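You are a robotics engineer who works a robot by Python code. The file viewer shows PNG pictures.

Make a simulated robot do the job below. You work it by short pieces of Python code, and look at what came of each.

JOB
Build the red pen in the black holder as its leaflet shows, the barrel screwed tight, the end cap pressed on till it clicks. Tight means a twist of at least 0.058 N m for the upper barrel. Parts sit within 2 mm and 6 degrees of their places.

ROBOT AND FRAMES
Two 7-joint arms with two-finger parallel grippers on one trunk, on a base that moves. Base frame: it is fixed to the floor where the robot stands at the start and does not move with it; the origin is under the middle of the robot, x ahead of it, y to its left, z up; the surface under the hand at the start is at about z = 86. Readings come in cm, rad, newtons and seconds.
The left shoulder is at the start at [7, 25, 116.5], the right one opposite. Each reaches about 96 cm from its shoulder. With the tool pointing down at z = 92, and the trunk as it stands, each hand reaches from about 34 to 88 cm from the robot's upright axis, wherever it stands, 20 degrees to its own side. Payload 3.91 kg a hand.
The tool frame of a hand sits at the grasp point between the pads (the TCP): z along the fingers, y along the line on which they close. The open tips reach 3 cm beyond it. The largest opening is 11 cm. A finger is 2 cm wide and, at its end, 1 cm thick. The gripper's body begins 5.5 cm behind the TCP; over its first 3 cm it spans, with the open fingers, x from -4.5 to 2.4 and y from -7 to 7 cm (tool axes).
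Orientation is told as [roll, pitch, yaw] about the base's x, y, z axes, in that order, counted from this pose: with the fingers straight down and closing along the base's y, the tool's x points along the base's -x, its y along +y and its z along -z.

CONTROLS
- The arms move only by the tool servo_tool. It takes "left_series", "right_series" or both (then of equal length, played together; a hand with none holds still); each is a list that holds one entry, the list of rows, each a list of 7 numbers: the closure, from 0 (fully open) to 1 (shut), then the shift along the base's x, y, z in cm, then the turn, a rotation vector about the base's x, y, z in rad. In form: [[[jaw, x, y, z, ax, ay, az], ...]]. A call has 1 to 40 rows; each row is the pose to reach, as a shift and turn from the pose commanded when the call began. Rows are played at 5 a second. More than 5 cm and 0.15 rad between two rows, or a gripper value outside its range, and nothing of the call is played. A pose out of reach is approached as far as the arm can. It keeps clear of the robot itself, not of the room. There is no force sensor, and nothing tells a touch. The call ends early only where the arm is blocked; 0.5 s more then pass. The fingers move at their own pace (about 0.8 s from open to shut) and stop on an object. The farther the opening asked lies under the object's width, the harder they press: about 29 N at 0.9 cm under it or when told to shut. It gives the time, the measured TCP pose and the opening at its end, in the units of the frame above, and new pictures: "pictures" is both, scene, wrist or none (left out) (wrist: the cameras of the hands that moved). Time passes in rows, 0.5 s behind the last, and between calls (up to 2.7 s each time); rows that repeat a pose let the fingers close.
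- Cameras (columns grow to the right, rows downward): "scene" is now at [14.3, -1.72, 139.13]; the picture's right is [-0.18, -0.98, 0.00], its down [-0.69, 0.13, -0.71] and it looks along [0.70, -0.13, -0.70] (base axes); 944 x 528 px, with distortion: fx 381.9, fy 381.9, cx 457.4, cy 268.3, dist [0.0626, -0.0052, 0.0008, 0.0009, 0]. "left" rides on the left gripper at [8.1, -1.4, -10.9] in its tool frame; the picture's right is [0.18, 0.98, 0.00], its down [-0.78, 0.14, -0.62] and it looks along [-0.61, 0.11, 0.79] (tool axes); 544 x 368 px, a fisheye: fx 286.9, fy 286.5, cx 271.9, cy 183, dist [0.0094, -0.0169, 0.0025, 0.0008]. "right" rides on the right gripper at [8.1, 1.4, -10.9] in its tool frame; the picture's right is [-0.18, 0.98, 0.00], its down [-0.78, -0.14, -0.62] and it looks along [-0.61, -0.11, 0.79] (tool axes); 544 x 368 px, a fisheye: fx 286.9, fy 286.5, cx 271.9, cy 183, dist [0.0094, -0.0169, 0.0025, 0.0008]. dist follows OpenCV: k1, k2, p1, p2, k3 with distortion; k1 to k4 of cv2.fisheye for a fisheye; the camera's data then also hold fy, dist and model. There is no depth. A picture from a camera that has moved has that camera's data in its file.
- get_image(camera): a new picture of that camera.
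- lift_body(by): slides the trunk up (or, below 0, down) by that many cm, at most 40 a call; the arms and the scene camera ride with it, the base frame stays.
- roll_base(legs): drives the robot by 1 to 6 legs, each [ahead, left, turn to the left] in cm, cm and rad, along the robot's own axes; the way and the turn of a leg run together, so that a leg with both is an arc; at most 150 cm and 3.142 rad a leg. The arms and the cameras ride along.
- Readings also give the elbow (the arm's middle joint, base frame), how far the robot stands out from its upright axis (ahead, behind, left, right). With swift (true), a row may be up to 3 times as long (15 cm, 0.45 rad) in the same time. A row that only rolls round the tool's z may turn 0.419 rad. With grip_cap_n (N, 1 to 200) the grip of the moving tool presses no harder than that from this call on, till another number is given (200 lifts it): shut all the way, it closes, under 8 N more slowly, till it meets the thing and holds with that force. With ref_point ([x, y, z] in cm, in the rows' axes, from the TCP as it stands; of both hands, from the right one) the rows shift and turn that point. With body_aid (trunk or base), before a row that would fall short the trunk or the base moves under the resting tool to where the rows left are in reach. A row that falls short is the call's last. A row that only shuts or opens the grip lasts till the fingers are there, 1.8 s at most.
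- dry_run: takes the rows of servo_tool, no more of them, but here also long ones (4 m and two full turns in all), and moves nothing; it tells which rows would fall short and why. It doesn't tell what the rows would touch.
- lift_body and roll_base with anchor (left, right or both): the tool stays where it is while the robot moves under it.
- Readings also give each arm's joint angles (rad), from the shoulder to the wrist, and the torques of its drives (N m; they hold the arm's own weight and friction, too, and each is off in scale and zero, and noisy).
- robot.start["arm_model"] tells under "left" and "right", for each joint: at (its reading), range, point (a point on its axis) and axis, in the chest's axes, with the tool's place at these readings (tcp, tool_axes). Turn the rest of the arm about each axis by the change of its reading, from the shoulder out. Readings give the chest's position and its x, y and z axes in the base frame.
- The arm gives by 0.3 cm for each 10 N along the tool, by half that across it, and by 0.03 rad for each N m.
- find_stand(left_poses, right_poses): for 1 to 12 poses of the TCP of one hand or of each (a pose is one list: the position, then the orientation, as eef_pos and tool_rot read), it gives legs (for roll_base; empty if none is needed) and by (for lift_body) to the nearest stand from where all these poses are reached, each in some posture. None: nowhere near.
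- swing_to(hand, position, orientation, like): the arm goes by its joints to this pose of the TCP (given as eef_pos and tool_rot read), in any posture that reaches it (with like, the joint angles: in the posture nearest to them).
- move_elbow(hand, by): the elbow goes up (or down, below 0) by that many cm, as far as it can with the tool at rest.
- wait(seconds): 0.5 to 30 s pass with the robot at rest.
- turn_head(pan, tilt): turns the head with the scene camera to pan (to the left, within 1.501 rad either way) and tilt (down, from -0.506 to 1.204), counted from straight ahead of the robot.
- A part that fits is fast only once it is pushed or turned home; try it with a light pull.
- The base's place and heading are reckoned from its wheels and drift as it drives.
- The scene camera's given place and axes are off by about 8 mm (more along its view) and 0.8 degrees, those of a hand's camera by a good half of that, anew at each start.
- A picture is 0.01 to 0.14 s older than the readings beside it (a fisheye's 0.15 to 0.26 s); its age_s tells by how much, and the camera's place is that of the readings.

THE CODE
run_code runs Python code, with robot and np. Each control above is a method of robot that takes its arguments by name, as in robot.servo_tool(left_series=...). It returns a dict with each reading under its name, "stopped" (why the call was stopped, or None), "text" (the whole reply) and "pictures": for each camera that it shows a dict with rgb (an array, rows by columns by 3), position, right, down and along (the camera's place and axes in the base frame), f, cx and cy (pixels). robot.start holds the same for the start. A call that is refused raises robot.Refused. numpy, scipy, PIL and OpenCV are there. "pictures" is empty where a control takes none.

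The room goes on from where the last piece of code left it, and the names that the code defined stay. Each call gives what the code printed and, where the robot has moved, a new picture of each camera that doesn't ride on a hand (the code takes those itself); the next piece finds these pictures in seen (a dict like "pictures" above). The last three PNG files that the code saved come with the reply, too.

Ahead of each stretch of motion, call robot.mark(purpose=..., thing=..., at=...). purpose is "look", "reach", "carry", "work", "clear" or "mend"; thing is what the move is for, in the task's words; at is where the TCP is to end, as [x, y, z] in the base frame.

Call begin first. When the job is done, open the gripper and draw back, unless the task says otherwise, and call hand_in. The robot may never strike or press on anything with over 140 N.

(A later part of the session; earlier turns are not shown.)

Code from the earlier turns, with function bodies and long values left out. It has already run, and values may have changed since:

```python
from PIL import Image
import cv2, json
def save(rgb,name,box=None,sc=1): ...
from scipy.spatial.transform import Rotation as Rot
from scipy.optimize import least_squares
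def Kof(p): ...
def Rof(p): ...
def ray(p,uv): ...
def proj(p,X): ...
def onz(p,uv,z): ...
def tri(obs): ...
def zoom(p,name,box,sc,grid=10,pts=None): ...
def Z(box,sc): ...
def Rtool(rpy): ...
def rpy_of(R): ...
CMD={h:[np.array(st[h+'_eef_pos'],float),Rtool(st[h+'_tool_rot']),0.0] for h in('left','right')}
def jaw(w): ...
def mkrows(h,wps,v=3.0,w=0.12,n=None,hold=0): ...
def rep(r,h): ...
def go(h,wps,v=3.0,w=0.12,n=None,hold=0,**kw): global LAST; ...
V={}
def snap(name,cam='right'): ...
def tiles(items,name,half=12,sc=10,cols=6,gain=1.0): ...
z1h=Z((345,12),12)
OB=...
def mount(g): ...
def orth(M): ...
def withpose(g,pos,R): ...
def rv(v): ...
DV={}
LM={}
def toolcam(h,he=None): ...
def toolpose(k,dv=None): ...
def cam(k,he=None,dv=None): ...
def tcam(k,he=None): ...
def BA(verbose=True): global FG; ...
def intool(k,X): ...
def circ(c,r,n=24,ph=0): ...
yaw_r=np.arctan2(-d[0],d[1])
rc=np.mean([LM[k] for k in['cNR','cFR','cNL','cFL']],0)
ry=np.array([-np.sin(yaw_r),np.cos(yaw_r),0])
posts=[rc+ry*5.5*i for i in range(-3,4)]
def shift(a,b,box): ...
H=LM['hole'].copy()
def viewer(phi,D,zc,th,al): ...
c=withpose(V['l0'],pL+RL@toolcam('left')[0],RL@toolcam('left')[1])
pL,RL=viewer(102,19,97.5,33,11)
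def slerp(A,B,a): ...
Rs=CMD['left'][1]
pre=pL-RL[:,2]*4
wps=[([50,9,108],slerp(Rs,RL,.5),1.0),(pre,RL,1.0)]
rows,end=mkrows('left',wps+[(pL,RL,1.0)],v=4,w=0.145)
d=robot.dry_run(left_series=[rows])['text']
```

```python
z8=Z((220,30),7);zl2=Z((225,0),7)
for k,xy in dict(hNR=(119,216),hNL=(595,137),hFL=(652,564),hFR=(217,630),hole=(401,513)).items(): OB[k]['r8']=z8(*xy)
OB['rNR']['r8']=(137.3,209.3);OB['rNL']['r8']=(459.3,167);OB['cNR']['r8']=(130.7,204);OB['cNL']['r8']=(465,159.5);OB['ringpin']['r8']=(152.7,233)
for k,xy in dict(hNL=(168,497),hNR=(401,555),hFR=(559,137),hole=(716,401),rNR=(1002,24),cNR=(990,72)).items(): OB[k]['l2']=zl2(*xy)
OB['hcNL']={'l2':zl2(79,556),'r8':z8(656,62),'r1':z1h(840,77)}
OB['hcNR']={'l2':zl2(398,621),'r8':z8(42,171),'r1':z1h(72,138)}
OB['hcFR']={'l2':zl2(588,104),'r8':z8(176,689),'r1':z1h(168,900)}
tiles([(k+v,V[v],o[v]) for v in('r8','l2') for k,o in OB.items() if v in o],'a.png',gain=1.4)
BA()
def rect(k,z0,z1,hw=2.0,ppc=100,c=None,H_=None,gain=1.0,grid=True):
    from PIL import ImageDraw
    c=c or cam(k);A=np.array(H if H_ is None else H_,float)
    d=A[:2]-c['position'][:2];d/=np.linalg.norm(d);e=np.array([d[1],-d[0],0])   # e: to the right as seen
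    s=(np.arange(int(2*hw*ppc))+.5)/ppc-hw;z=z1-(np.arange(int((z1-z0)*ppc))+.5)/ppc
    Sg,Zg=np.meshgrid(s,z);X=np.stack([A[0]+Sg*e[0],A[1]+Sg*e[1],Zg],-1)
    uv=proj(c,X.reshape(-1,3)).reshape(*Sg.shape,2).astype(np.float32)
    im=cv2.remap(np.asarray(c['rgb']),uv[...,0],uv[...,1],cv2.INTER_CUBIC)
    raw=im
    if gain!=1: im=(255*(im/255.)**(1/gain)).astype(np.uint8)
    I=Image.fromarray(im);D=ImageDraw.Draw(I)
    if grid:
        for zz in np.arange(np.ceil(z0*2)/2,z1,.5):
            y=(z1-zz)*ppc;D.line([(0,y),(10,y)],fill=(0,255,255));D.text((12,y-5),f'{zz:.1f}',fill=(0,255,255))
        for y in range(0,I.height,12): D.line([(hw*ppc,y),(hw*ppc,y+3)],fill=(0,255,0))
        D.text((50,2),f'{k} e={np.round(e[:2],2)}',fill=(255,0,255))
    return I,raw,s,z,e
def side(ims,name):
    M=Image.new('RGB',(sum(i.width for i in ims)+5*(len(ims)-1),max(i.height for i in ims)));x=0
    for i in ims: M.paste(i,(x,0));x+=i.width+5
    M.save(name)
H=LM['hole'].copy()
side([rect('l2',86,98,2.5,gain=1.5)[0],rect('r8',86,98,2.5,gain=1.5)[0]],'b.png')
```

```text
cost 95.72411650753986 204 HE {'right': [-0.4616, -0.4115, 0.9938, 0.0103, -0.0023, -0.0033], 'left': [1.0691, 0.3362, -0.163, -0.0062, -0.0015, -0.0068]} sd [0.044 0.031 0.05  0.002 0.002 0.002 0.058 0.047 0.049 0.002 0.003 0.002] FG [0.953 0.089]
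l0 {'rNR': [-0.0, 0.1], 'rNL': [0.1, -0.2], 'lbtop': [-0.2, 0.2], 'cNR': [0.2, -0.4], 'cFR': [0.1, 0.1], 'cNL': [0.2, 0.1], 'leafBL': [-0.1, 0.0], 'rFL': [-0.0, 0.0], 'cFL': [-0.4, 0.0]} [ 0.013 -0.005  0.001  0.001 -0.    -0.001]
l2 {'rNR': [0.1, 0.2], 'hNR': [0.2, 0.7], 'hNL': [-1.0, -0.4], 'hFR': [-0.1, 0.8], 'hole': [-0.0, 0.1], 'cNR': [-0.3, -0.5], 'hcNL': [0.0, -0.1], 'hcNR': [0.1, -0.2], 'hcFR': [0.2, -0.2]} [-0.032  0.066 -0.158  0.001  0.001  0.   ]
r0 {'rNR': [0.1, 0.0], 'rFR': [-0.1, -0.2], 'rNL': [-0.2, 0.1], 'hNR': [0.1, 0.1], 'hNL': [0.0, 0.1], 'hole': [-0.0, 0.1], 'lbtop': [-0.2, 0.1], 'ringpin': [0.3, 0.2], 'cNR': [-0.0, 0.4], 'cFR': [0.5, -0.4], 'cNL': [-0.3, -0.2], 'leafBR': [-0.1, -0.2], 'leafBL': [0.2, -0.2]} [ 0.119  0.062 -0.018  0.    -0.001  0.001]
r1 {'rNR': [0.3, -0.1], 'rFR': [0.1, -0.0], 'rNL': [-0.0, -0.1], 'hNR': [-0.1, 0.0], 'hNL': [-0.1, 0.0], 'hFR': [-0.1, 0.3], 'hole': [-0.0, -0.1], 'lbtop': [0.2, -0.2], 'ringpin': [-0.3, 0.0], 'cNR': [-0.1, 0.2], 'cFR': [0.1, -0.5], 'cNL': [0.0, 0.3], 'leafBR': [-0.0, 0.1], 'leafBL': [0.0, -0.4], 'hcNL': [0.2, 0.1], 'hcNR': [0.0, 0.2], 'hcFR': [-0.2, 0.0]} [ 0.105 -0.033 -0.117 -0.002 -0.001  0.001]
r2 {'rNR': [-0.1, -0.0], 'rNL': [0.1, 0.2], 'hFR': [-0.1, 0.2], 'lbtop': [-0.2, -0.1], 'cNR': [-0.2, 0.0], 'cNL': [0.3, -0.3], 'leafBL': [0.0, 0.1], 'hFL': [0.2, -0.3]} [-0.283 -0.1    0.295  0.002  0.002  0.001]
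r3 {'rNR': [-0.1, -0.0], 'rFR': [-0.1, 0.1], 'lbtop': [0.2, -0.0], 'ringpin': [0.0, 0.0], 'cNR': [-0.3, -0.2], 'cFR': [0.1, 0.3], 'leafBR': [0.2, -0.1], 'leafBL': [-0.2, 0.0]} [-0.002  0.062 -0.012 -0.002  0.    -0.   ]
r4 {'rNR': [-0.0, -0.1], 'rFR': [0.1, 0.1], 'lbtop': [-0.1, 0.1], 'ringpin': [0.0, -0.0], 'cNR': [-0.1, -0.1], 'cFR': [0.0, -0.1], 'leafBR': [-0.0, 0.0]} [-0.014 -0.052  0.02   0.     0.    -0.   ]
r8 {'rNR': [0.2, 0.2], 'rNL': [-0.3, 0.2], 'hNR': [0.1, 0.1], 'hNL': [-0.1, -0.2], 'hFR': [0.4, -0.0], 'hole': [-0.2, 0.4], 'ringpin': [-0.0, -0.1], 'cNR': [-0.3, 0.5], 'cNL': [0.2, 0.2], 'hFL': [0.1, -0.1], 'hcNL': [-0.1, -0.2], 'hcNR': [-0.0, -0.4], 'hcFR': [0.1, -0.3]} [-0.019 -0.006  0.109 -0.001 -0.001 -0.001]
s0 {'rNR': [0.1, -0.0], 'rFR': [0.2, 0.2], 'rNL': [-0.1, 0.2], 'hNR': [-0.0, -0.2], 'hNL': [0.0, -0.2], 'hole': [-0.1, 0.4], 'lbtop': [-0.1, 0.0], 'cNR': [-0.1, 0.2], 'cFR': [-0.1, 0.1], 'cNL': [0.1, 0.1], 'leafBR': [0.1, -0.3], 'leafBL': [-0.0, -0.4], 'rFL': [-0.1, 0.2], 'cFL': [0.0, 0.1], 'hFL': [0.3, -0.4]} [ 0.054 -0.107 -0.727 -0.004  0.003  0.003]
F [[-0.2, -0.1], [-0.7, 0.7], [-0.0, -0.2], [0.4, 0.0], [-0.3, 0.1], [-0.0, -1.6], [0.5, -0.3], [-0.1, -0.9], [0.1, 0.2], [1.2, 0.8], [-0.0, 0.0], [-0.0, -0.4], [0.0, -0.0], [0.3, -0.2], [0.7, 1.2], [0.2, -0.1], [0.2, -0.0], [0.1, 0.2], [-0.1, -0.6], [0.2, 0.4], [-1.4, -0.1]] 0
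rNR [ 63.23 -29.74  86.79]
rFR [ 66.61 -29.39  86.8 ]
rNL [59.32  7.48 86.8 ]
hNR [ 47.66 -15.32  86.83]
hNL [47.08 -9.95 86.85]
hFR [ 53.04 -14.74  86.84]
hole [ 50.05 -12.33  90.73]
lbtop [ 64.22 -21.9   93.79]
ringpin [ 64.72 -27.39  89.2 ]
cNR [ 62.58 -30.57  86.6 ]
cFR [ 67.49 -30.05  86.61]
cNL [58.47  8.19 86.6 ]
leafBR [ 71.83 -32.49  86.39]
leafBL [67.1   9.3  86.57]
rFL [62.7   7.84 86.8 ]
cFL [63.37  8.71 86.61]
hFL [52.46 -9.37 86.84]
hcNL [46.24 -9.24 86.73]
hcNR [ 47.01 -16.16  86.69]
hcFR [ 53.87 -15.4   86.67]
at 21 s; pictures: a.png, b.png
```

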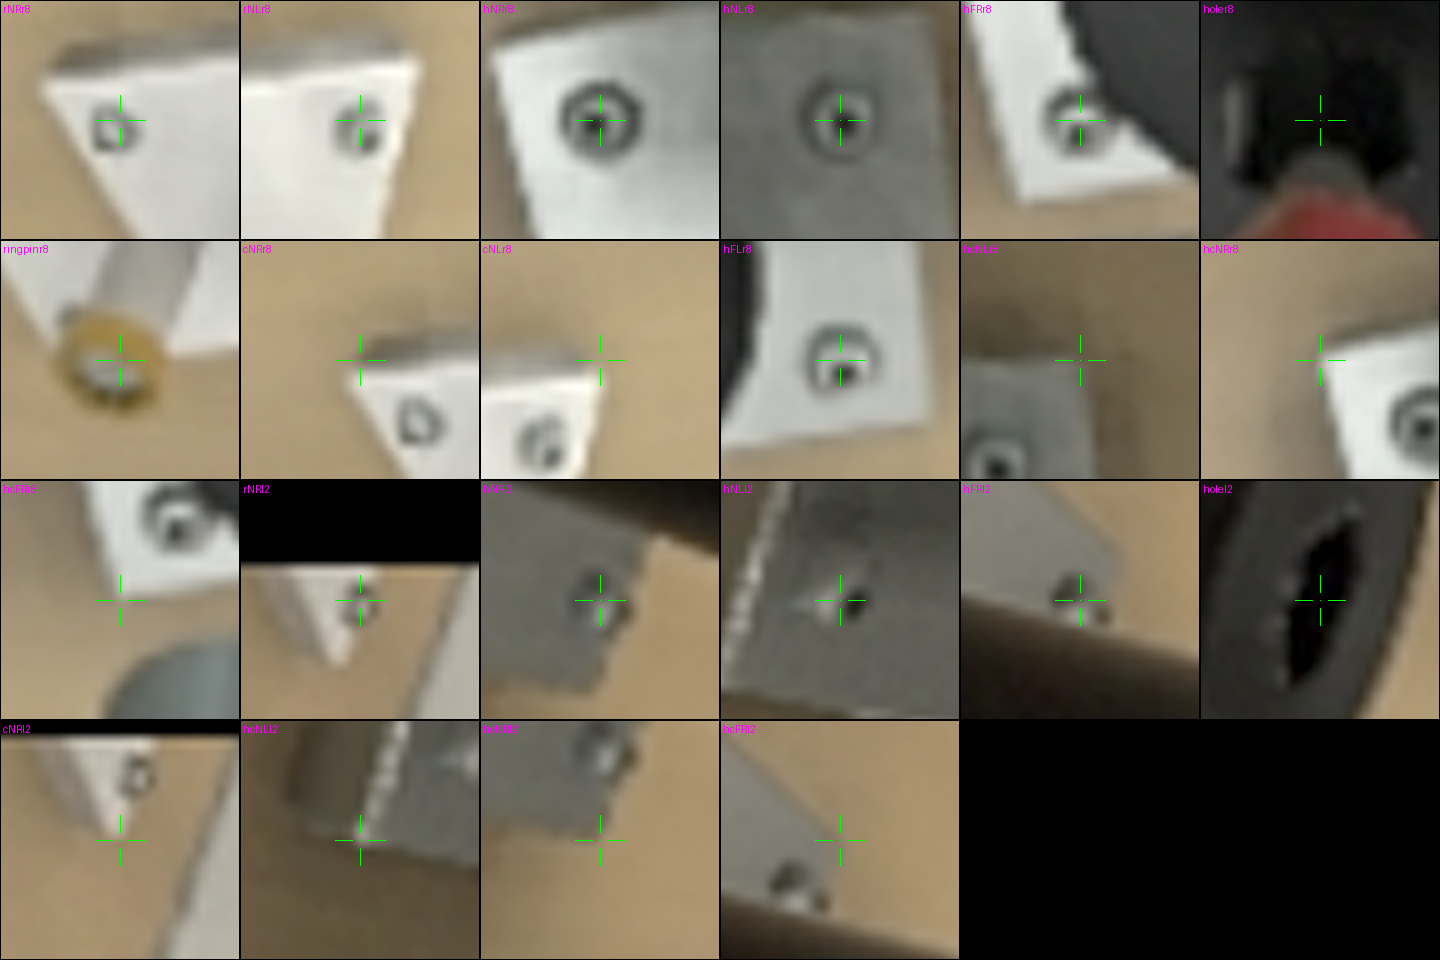

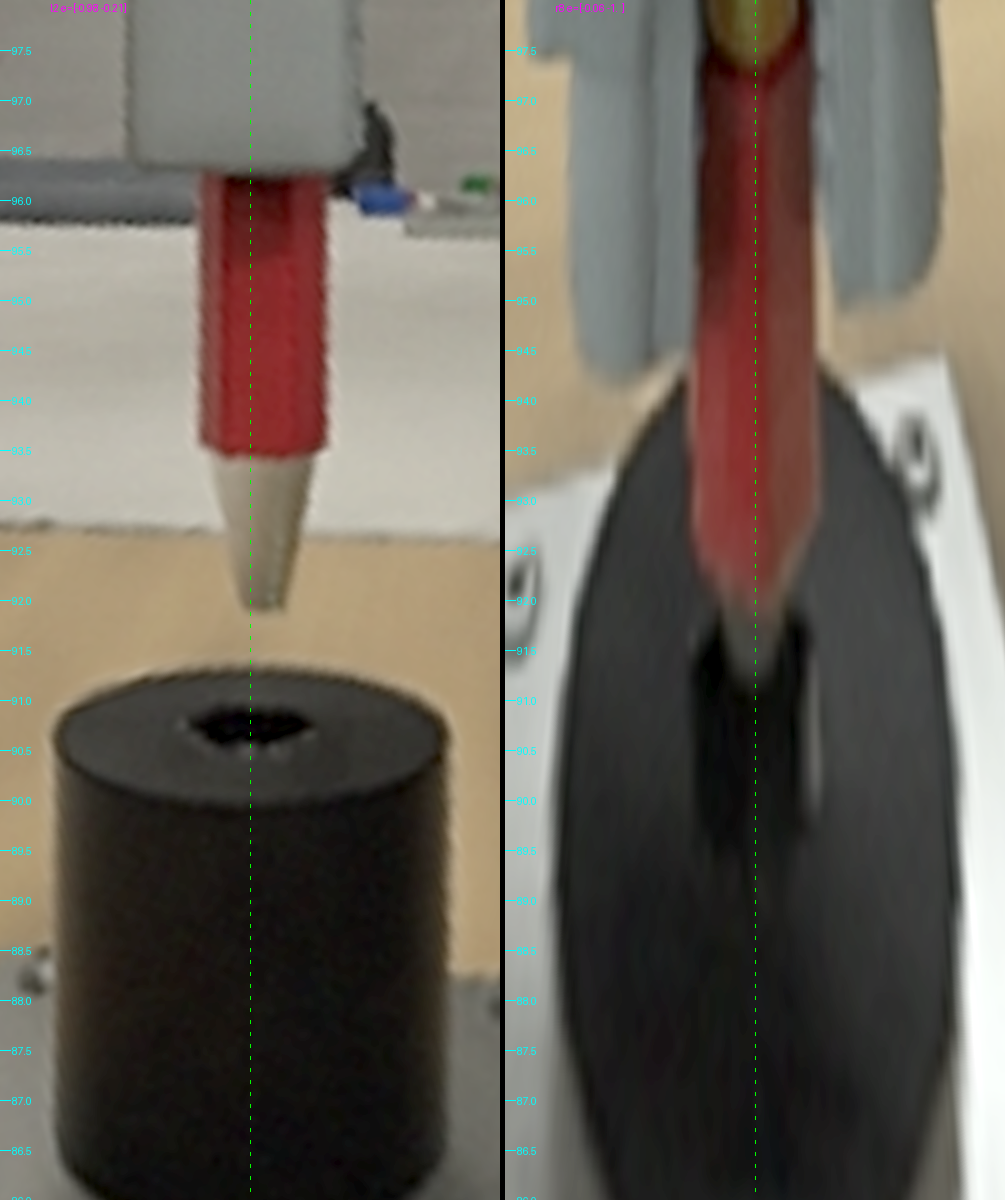

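```python
for k,v,d in[('rNR','r8',(-.6,.9)),('rNL','r8',(-.2,.8)),('ringpin','r8',(-.8,1.4)),('cNR','r8',(-1.5,1.6)),('cNL','r8',(.3,1.2)),('hcNR','l2',(.4,-.5)),('hcFR','l2',(.3,-.3)),('hNL','l2',(-.8,-.5)),('hNR','l2',(0,.4)),('hFR','l2',(0,.6)),('hcNL','r8',(.4,-.2))]:
    OB[k][v]=tuple(np.array(OB[k][v])+d)
BA(False);H=LM['hole'].copy();print(H,DV['l2'],DV['r8'],LM['lbtop'],LM['cNR'])
# pose refinement of later pictures against a reference picture, by patches of still things
def gray(g): return cv2.cvtColor(np.asarray(g['rgb']),cv2.COLOR_RGB2GRAY).astype(np.float32)
def snapL(name):
    g=snap(name,'left');g['tp']=V['l2']['tp'];g['tR']=V['l2']['tR']
    obs=[]
    for bx,X in[((228,55,262,92),LM['hcNL']),((255,8,300,50),H-[0,0,3.5]),((272,62,322,92),H-[0,0,2]),((285,5,342,42),H-[0,0,1])]:
        try:
            d,cc=shift(V['l2'],g,bx)
            if cc>0.9: obs.append((X,proj(cam('l2'),X)+d))
        except Exception as e: pass
    d0=DV['l2']
    f=lambda d:np.r_[np.concatenate([(proj(cam(name,None,d0+d),X)-uv)/.1 for X,uv in obs]),d[:3]/.05,d[3:]/.0007]
    DV[name]=d0+least_squares(f,np.zeros(6),loss='soft_l1').x
    print(name,'left shift',np.round(DV[name]-d0,4),len(obs))
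    return g
def rel(d,**kw): return go('right',[(CMD['right'][0]+d,None,None)],**kw)
robot.mark(purpose='carry',thing='six-sided barrel',at=[50.2,-12.3,94.4])
r=go('right',[(CMD['right'][0]+[.13,-.03,-1],None,None),(CMD['right'][0]+[.13,-.03,-2.5],None,None)],v=.8,hold=1)
snapL('l3');snap('r9')
side([rect('l3',88,96,2.5,120,gain=1.5)[0],rect('r9',86,94,2.5,120,gain=1.5)[0]],'b.png')
```

```text
cost 80.48980809103716 204 HE {'right': [-0.4851, -0.4334, 0.9936, 0.0091, -0.001, -0.004], 'left': [1.055, 0.3323, -0.165, -0.0064, -0.0008, -0.0068]} sd [0.044 0.03  0.051 0.002 0.002 0.002 0.057 0.046 0.049 0.002 0.003 0.002] FG [0.951 0.086]
[ 50.028 -12.313  90.738] [-0.054  0.076 -0.16   0.     0.001  0.   ] [ 0.02  -0.019  0.023  0.001  0.001  0.   ] [ 64.211 -21.895  93.801] [ 62.555 -30.539  86.658]
right pos [50.15, -12.24, 96.91] rot [0.0, -0.002, 0.104] w 1.11 | cmd [ 50.23 -12.53  96.8 ] [0.    0.    0.105] stopped None t 22.4
   q [1.475, 0.658, -1.461, 2.016, -1.623, 1.648, -1.894] tau [21.22, 0.5, 8.67, 1.2, -0.1, -0.08, -0.05] elbow [39.84, -47.84, 113.49] chest [0.45, -0.02, 116.38]
l3 left shift [-0.011 -0.025  0.066 -0.    -0.    -0.   ] 4
at 22 s; pictures: scene, b.png
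```

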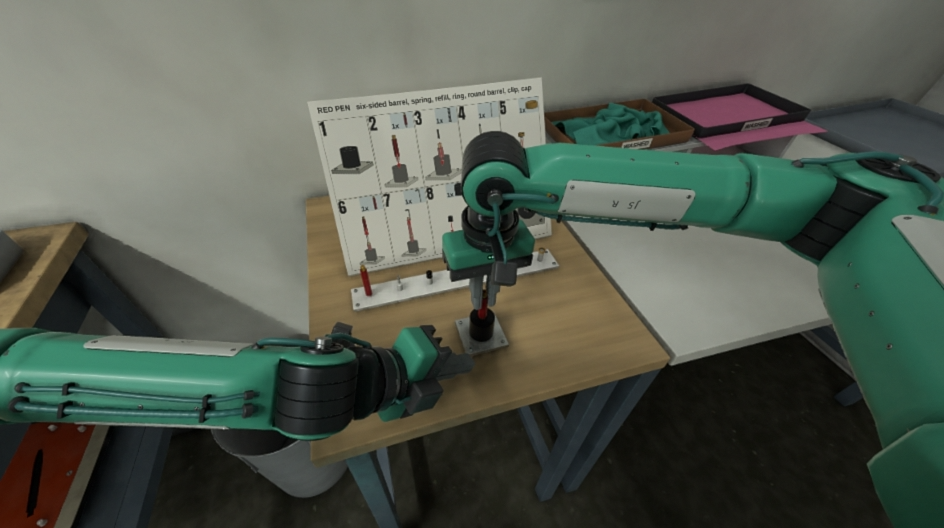

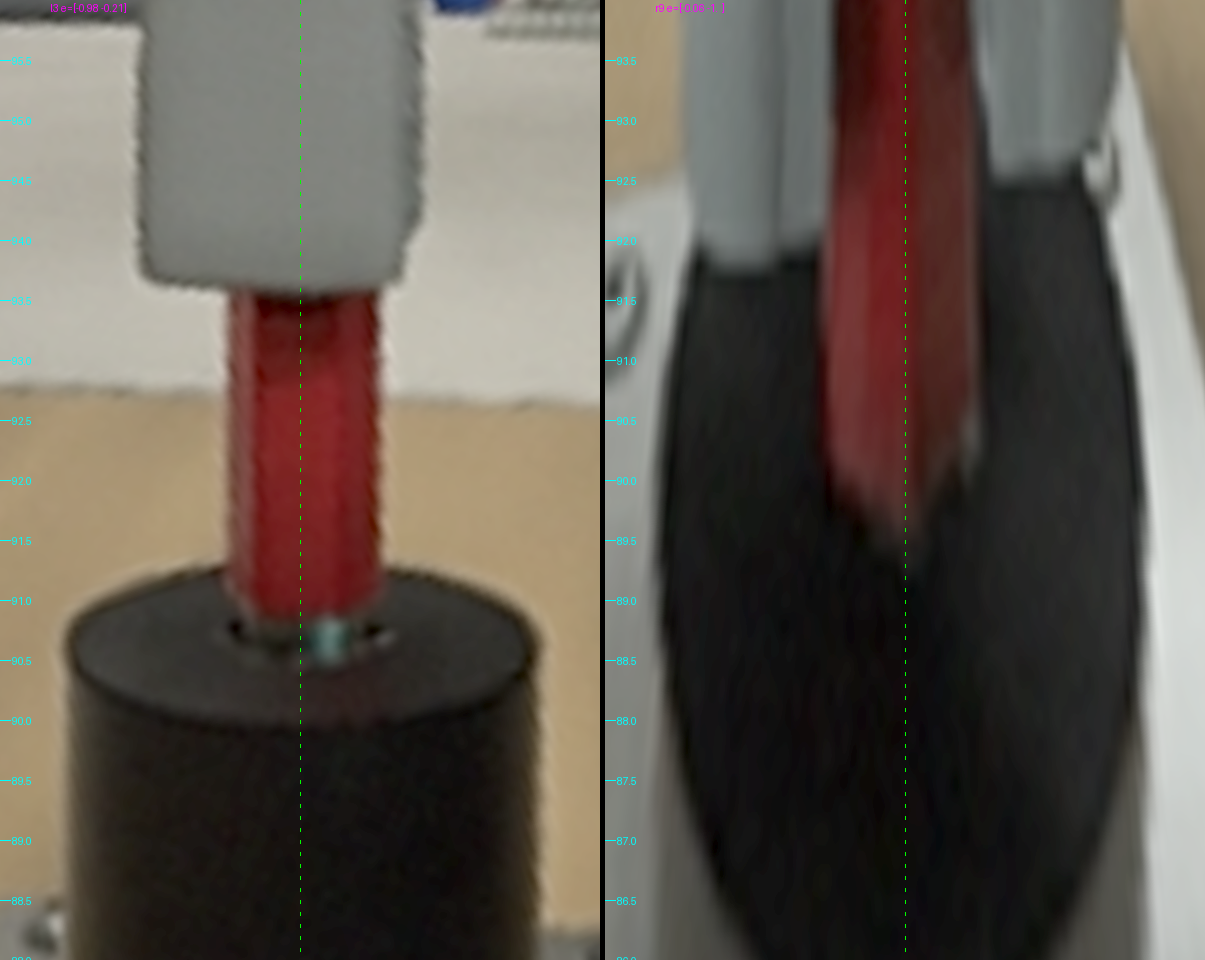

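```python
r=rel([0,0,-2.1],v=.6,hold=1)
snapL('l4');snap('r10')
print(shift(V['r9'],V['r10'],(268,150,288,183)))
side([rect('l4',88,96,2.5,120,gain=1.5)[0],rect('r10',87,95,2.5,120,gain=1.5)[0]],'b.png')
```

```text
right pos [50.06, -12.33, 94.8] rot [0.0, -0.002, 0.104] w 1.11 | cmd [ 50.23 -12.53  94.7 ] [0.    0.    0.105] stopped None t 23.9
   q [1.443, 0.658, -1.482, 2.012, -1.663, 1.621, -1.899] tau [21.46, 0.0, 8.69, 1.51, -0.02, 0.01, 0.03] elbow [39.62, -47.89, 112.51] chest [0.45, -0.03, 116.38]
l4 left shift [-0.015 -0.031  0.065 -0.     0.    -0.   ] 4
(array([-0.053, -0.011]), 0.988752294627105)
at 24 s; pictures: scene, b.png
```

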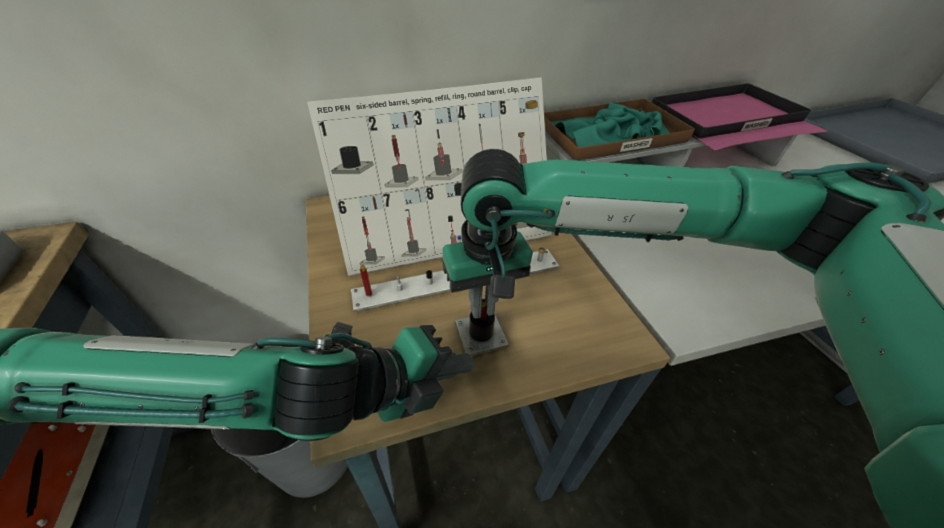

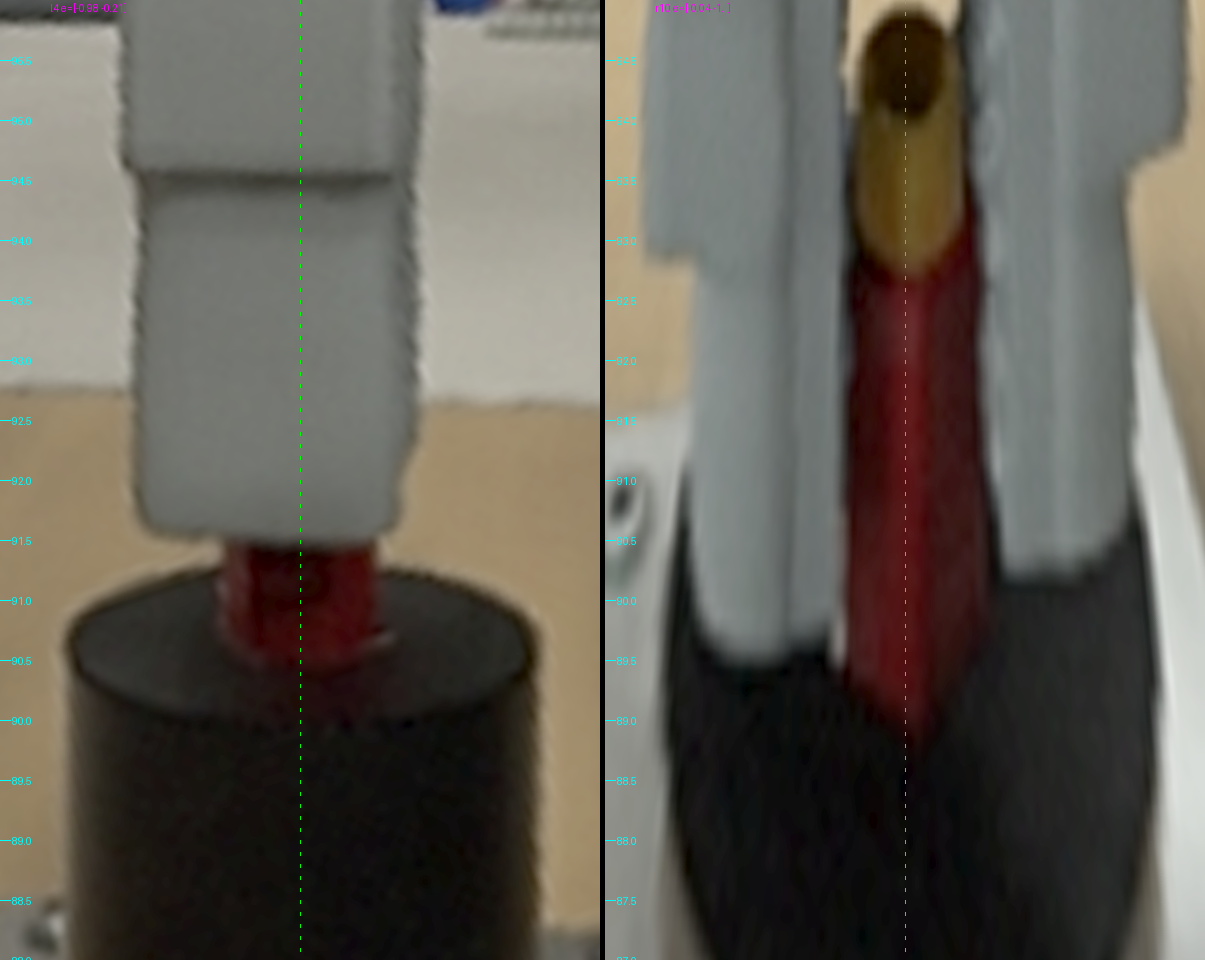

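```python
r=rel([-.03,0,-.45],v=.3,hold=1)
snapL('l5');snap('r11')
print(shift(V['r9'],V['r11'],(268,150,288,183)))
robot.mark(purpose='clear',thing='six-sided barrel',at=[50.2,-12.4,99])
p0=CMD['right'][0].copy()
r=go('right',[(p0,None,jaw(2.2))],n=1,hold=2)
snap('r12')
r=go('right',[(p0+[0,0,4.6],None,None)],v=2,hold=1)
snapL('l6');snap('r13')
side([rect('l5',88,96,2.5,70,gain=1.5)[0],rect('r11',88,96,2.5,70,gain=1.5)[0],rect('r12',88,96,2.5,70,gain=1.5)[0]],'a.png')
side([rect('l6',88,96,2.5,120,gain=1.5)[0],rect('r13',88,96,2.5,120,gain=1.5)[0]],'b.png')
```

```text
right pos [50.21, -12.24, 94.27] rot [0.0, -0.002, 0.104] w 1.11 | cmd [ 50.2  -12.53  94.25] [0.    0.    0.105] stopped None t 24.9
   q [1.435, 0.658, -1.487, 2.012, -1.672, 1.616, -1.899] tau [21.26, 0.94, 8.76, 1.5, 0.04, -0.03, 0.03] elbow [39.66, -48.04, 112.06] chest [0.45, -0.03, 116.38]
l5 left shift [-0.01  -0.034  0.062 -0.     0.    -0.   ] 4
(array([-0.003, -0.109]), 0.9881100911258847)
right pos [50.21, -12.25, 94.28] rot [0.0, 0.0, 0.104] w 2.19 | cmd [ 50.2  -12.53  94.25] [0.    0.    0.105] stopped None t 25.9
   q [1.435, 0.66, -1.487, 2.012, -1.67, 1.616, -1.899] tau [21.95, 0.5, 8.54, 1.58, -0.05, 0.05, 0.04] elbow [39.66, -48.04, 112.06] chest [0.45, -0.03, 116.38]
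right pos [49.96, -12.33, 98.82] rot [0.0, 0.0, 0.104] w 2.19 | cmd [ 50.2  -12.53  98.85] [0.    0.    0.105] stopped None t 27.1
   q [1.499, 0.656, -1.435, 2.018, -1.587, 1.677, -1.89] tau [21.96, 0.2, 8.79, 0.79, 0.02, 0.08, 0.03] elbow [39.79, -47.7, 114.32] chest [0.45, -0.02, 116.38]
l6 left shift [-0.02  -0.031  0.063 -0.     0.     0.   ] 4
at 27 s; pictures: scene, a.png, b.png
```

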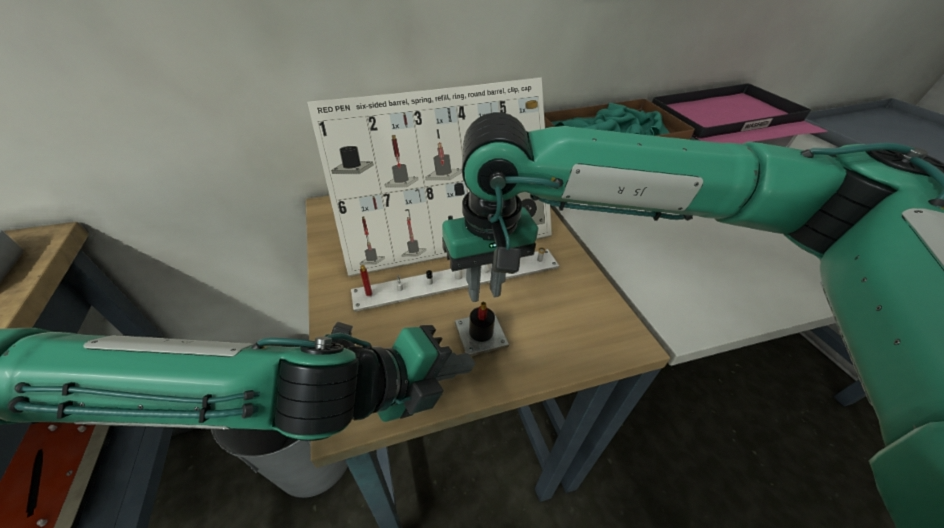

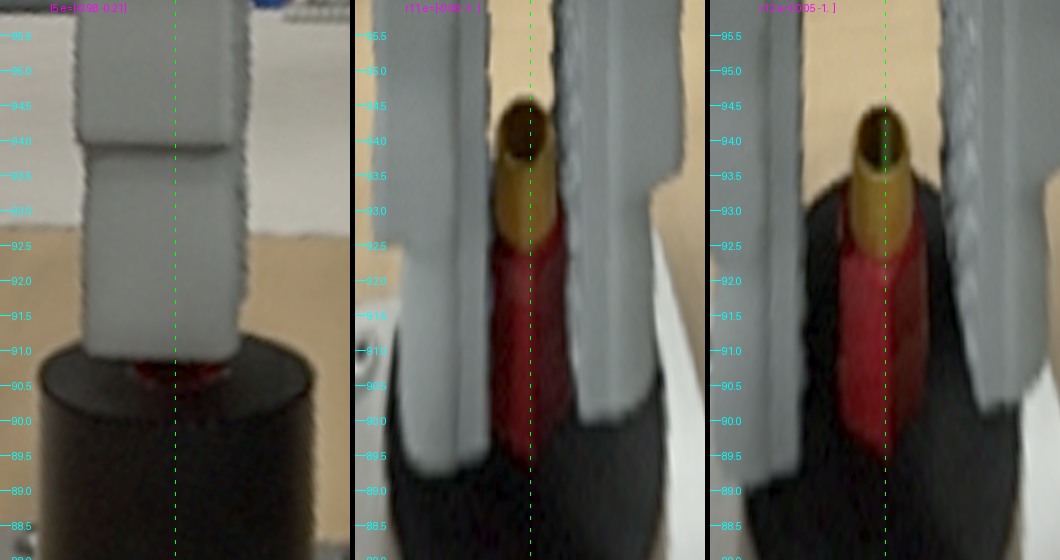

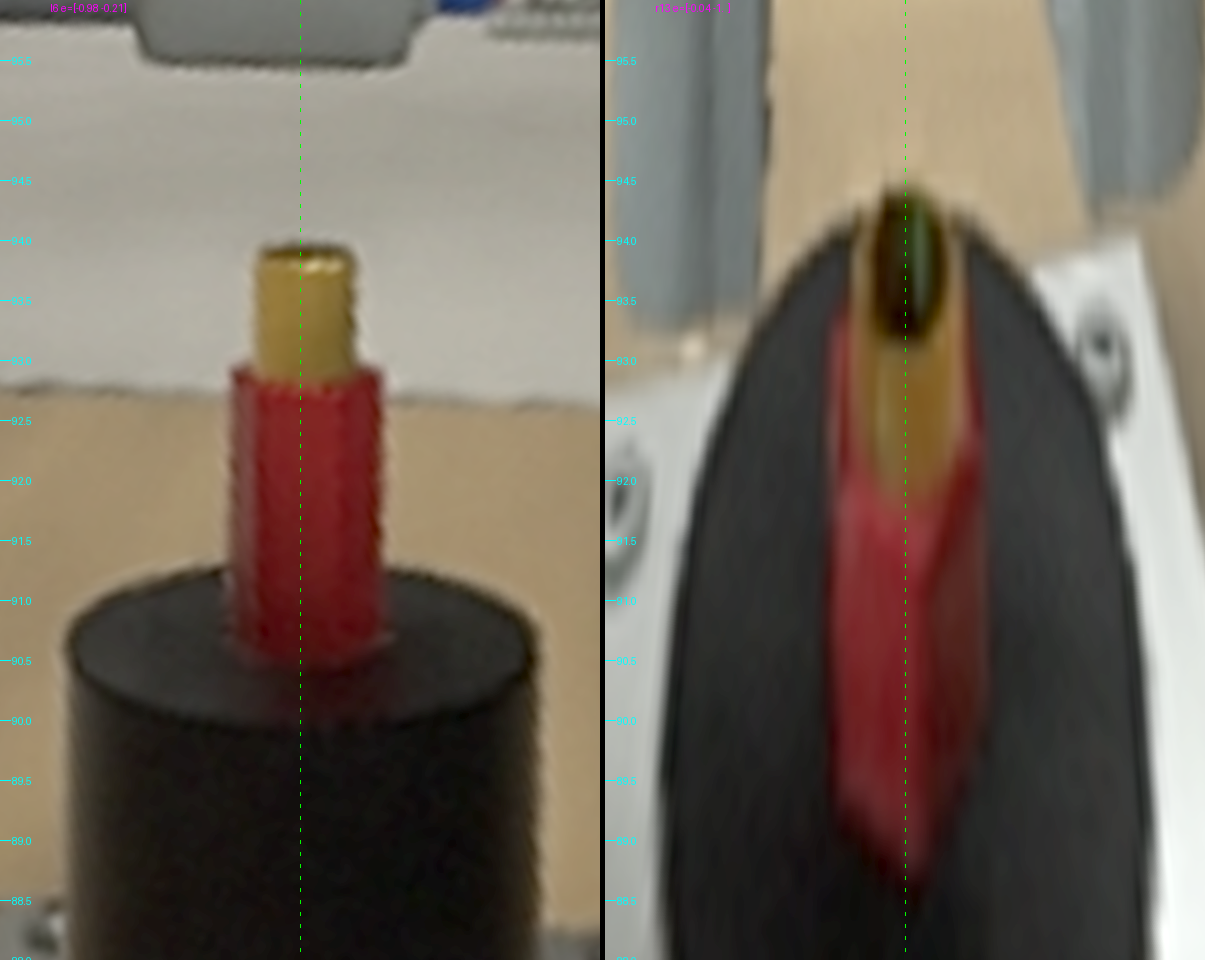

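```python
def upd():
    global rc,ry,rx,yaw_r,posts
    d=LM['rNL']-LM['rNR'];yaw_r=np.arctan2(-d[0],d[1]);ry=np.array([-np.sin(yaw_r),np.cos(yaw_r),0]);rx=np.array([ry[1],-ry[0],0])
    rc=np.mean([LM[k] for k in['cNR','cFR','cNL','cFL']],0);posts=[rc+ry*5.5*i for i in range(-3,4)]
upd();print(np.array(posts),yaw_r)
side([rect(k,86,93,1.2,110,H_=posts[5],gain=1.0)[0] for k in('r1','r2','r3','r8','l0')],'a.png')
side([rect(k,86,98,1.2,80,H_=posts[3],gain=1.0)[0] for k in('r2','r3','r4','l0','s0')],'b.png')
side([rect(k,86,96,1.2,90,H_=posts[6],gain=1.0)[0] for k in('r0','r1','r8','l0','s0')],'c.png')
```

```text
[[ 64.677 -27.324  86.659]
 [ 64.102 -21.854  86.659]
 [ 63.526 -16.385  86.659]
 [ 62.951 -10.915  86.659]
 [ 62.376  -5.445  86.659]
 [ 61.801   0.025  86.659]
 [ 61.225   5.495  86.659]] 0.10478722088824931
at 27 s; pictures: a.png, b.png, c.png
```

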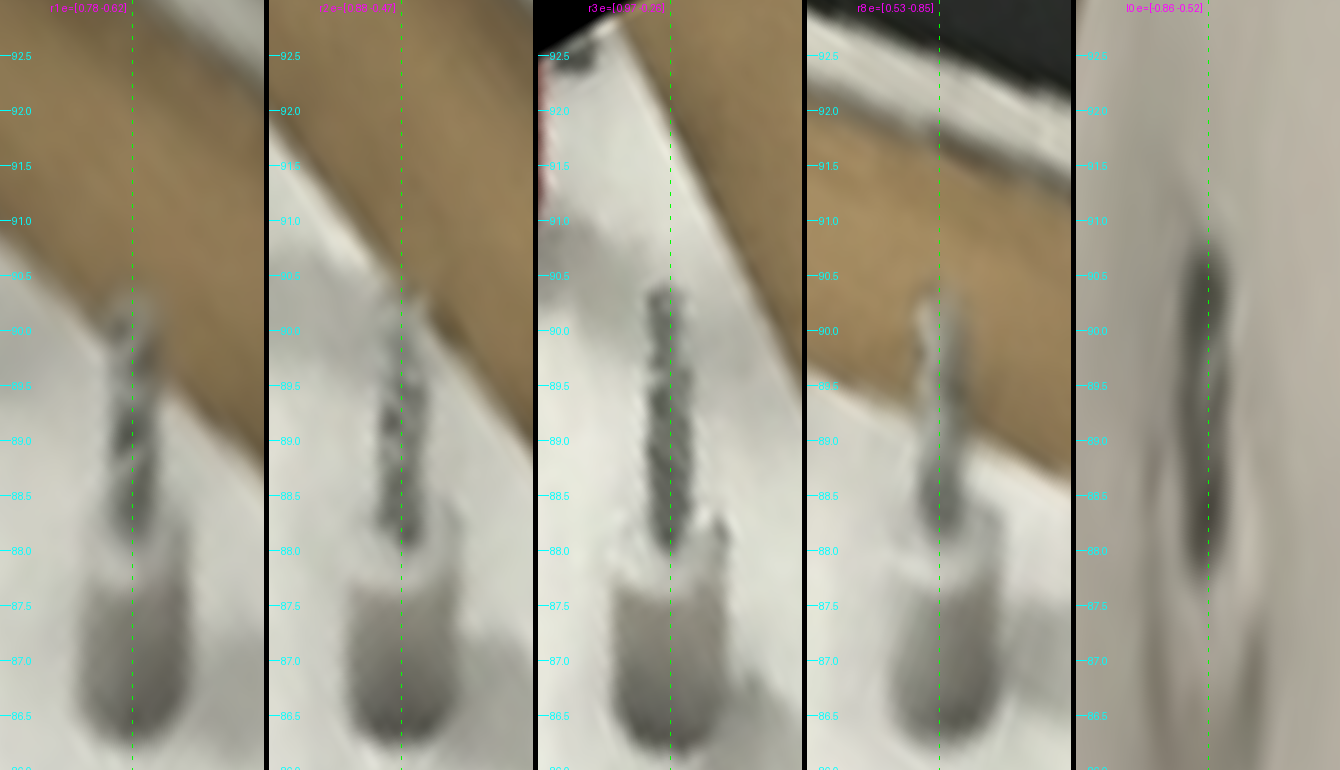

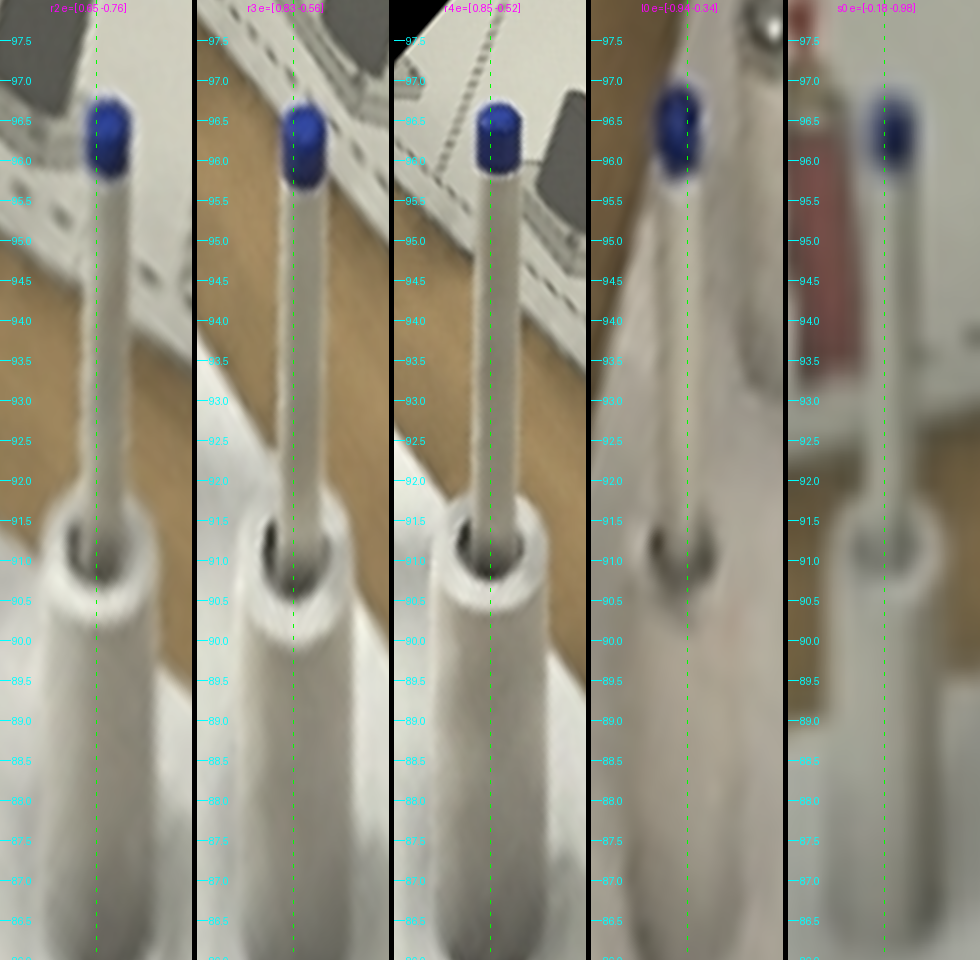

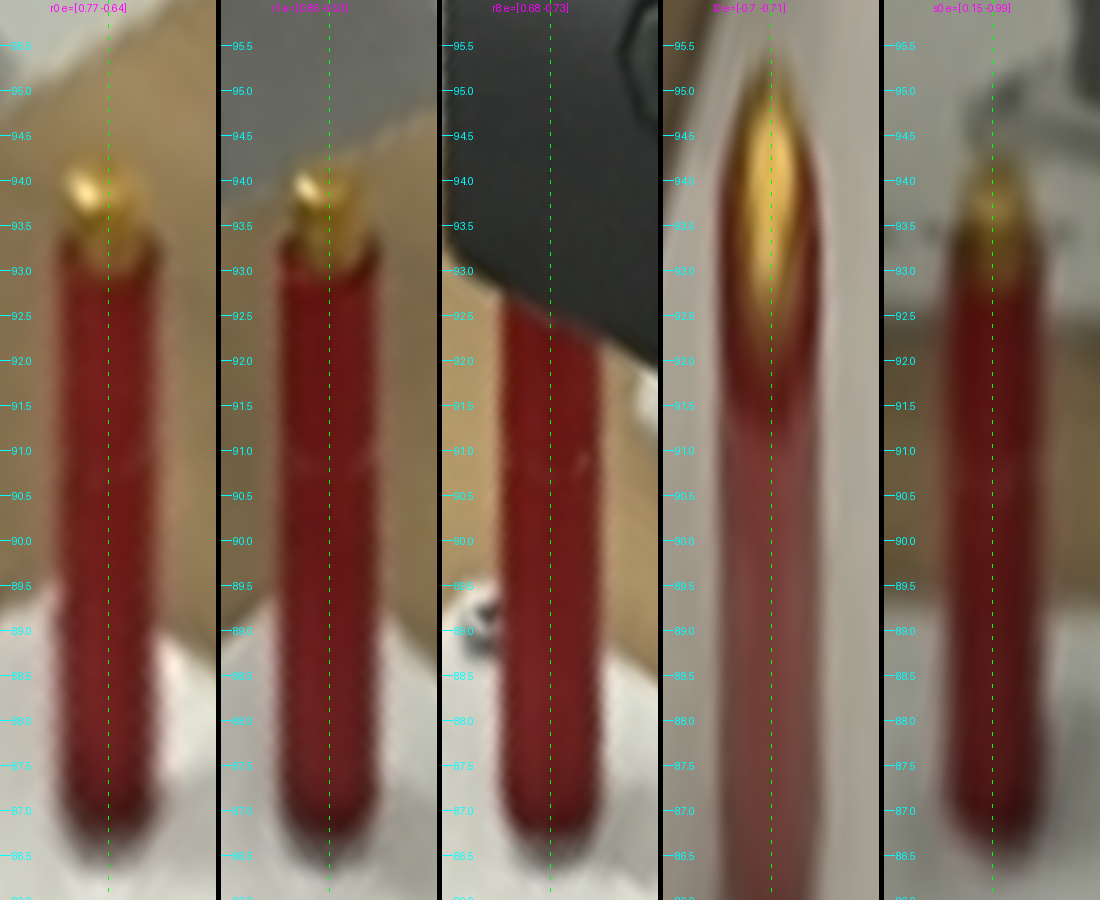

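```python
OFF=np.array([0.1,-0.24,-0.04])
tg=np.array([posts[5][0],posts[5][1],92.45])+OFF
robot.mark(purpose='reach',thing='spring',at=list(map(float,tg)))
r=go('right',[([56.5,-6,99],None,jaw(1.8)),(tg+[0,0,4],None,jaw(1.6)),(tg+[0,0,1.6],None,None)],v=3,hold=2)
snap('r14')
def showlm(k,name,names=None,**kw):
    c=cam(k);it=[]
    for n in names or LM:
        uv=proj(c,LM[n])
        if 5<uv[0]<539 and 3<uv[1]<250: it.append((n,V[k],uv))
    tiles(it,name,**kw);return {n:uv for n,_,uv in it}
pr=showlm('r14','a.png',['rNL','rFL','cNL','cFL','leafBL','ringpin','rNR','cNR','cFR'],gain=1.2);print(pr)
save(V['r14']['rgb'],'r.png',None,2)
side([rect('r14',86,93,1.6,130,H_=posts[5])[0],rect('r14',86,93,1.2,130,H_=posts[4])[0],rect('r14',86,95,1.2,100,H_=posts[6])[0]],'b.png')
```

```text
right pos [61.73, 0.09, 94.06] rot [0.0, 0.0, 0.104] w 1.62 | cmd [61.9  -0.22 94.01] [0.    0.    0.105] stopped None t 30.3
   q [1.463, 0.269, -1.496, 1.471, -1.682, 1.606, -2.051] tau [26.72, -0.24, 9.28, 2.08, -0.04, 0.04, 0.06] elbow [45.83, -33.6, 112.22] chest [0.45, 0.03, 116.31]
{'rNL': array([390.483,  75.233]), 'rFL': array([389.728, 121.701]), 'cNL': array([400.802,  62.539]), 'cFL': array([398.886, 128.968]), 'leafBL': array([397.486, 170.344]), 'cFR': array([ 15.37 , 194.162])}
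at 30 s; pictures: scene, a.png, r.png, b.png
```

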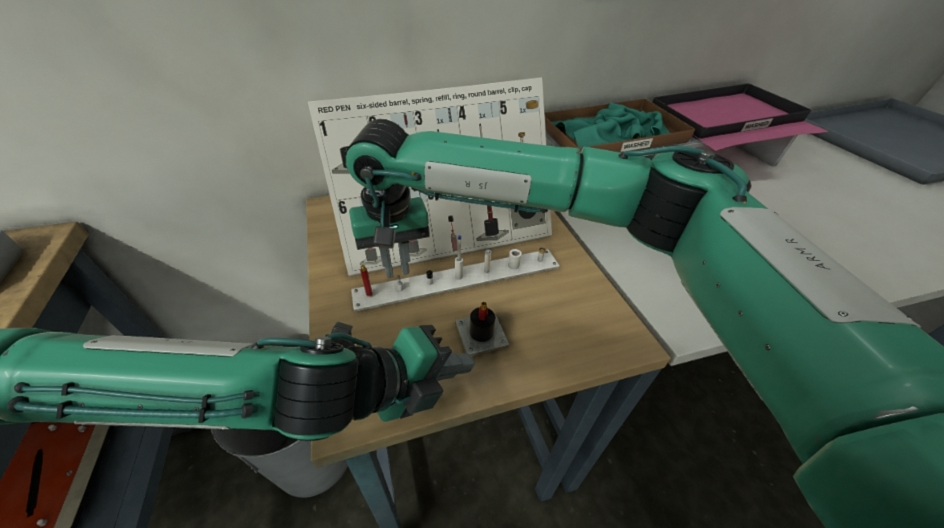

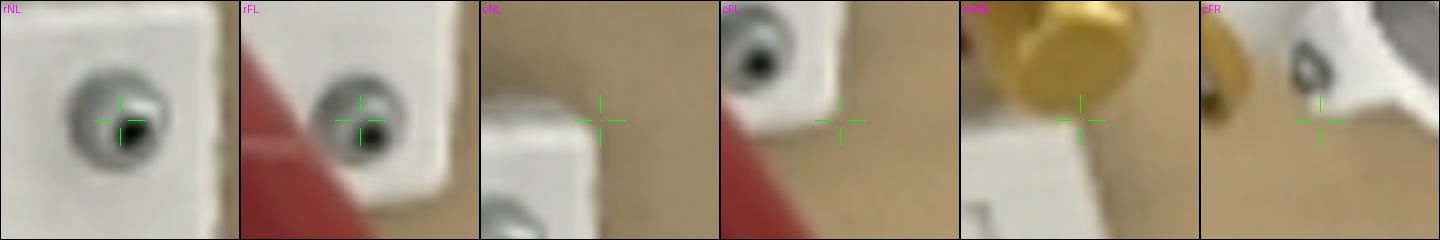

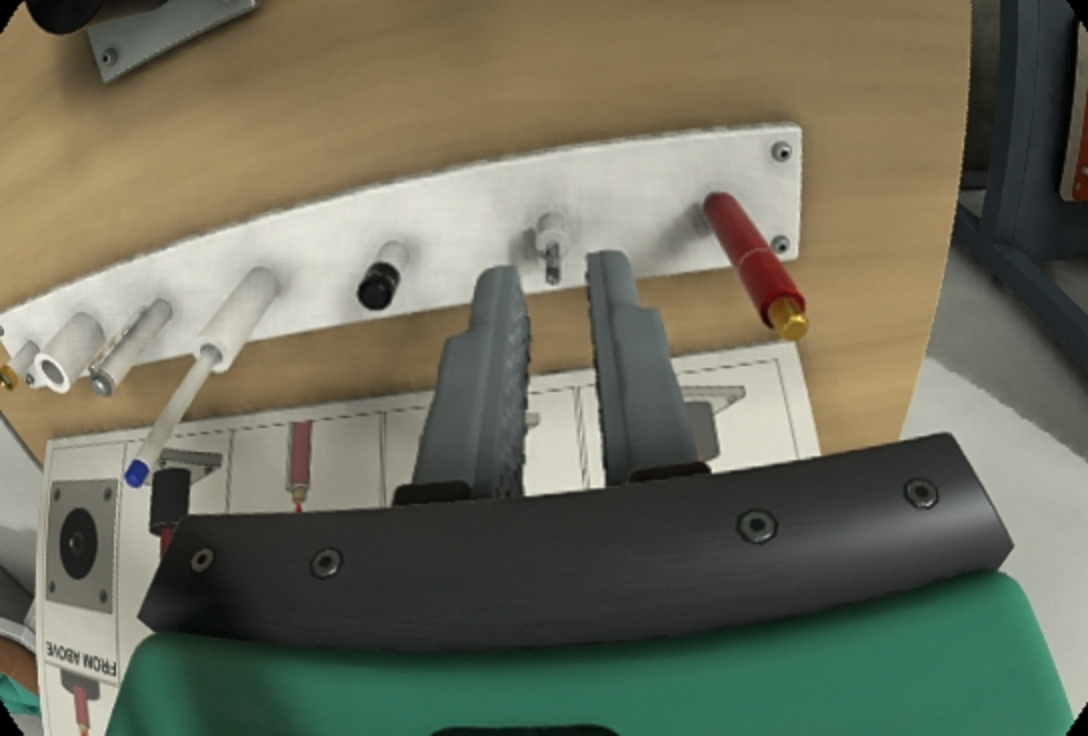

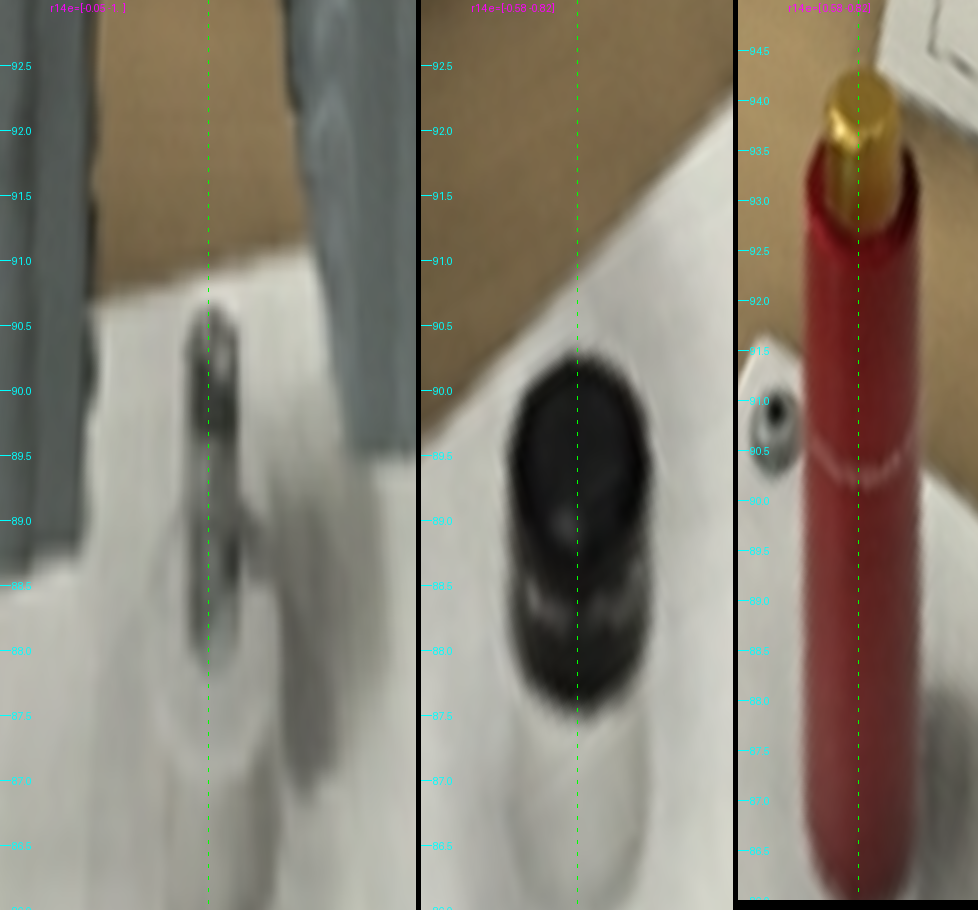

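```python
tc=tcam('r6')
z6=Z((215,55),7)
print('held barrel top in tool',onz(tc,z6(443,838),0.62))
print('tip',onz(tc,z6(435,362),7.5))
def pnp(k,obs,sp=.08,sr=.002):
    f=lambda d:np.r_[np.concatenate([(proj(cam(k,None,d),X)-uv)/.3 for X,uv in obs]),d[:3]/sp,d[3:]/sr]
    s=least_squares(f,np.zeros(6),loss='soft_l1',f_scale=2);DV[k]=s.x;print(k,'dv',np.round(s.x,4),'res',np.round(s.fun[:-6]*.3,1))
for n,d in dict(rNL=(-.3,0),rFL=(-.1,0),cNL=(-.3,.2),cFL=(-.4,.4),leafBL=(-.3,-.2)).items(): OB[n]['r14']=tuple(pr[n]+d)
pnp('r14',[(LM[n],OB[n]['r14']) for n in['rNL','rFL','cNL','cFL','leafBL']]+[(LM['hFR'],(54.2,28.2)),(LM['hcFR'],(52,41.5))])
print(intool('r14',posts[5]+[0,0,3.5]),toolpose('r14')[0],rpy_of(toolpose('r14')[1]))
zoom(V['r14'],'a.png',(235,95,325,165),14,10,proj(tcam('r14'),[[0,0,z] for z in np.arange(2,8,.5)]))
```

```text
held barrel top in tool [-0.136 -0.049  0.62 ]
tip [0.31  0.004 7.5  ]
r14 dv [-0.03   0.001  0.039  0.     0.    -0.001] res [-0.   0.2 -0.2  0.1 -0.  -0.   0.1 -0.4  0.1  0.2 -0.1  0.2  0.  -0.3]
[-0.093 -0.077  3.939] [61.7    0.091 94.099] [0.    0.    0.103]
at 30 s; pictures: a.png
```

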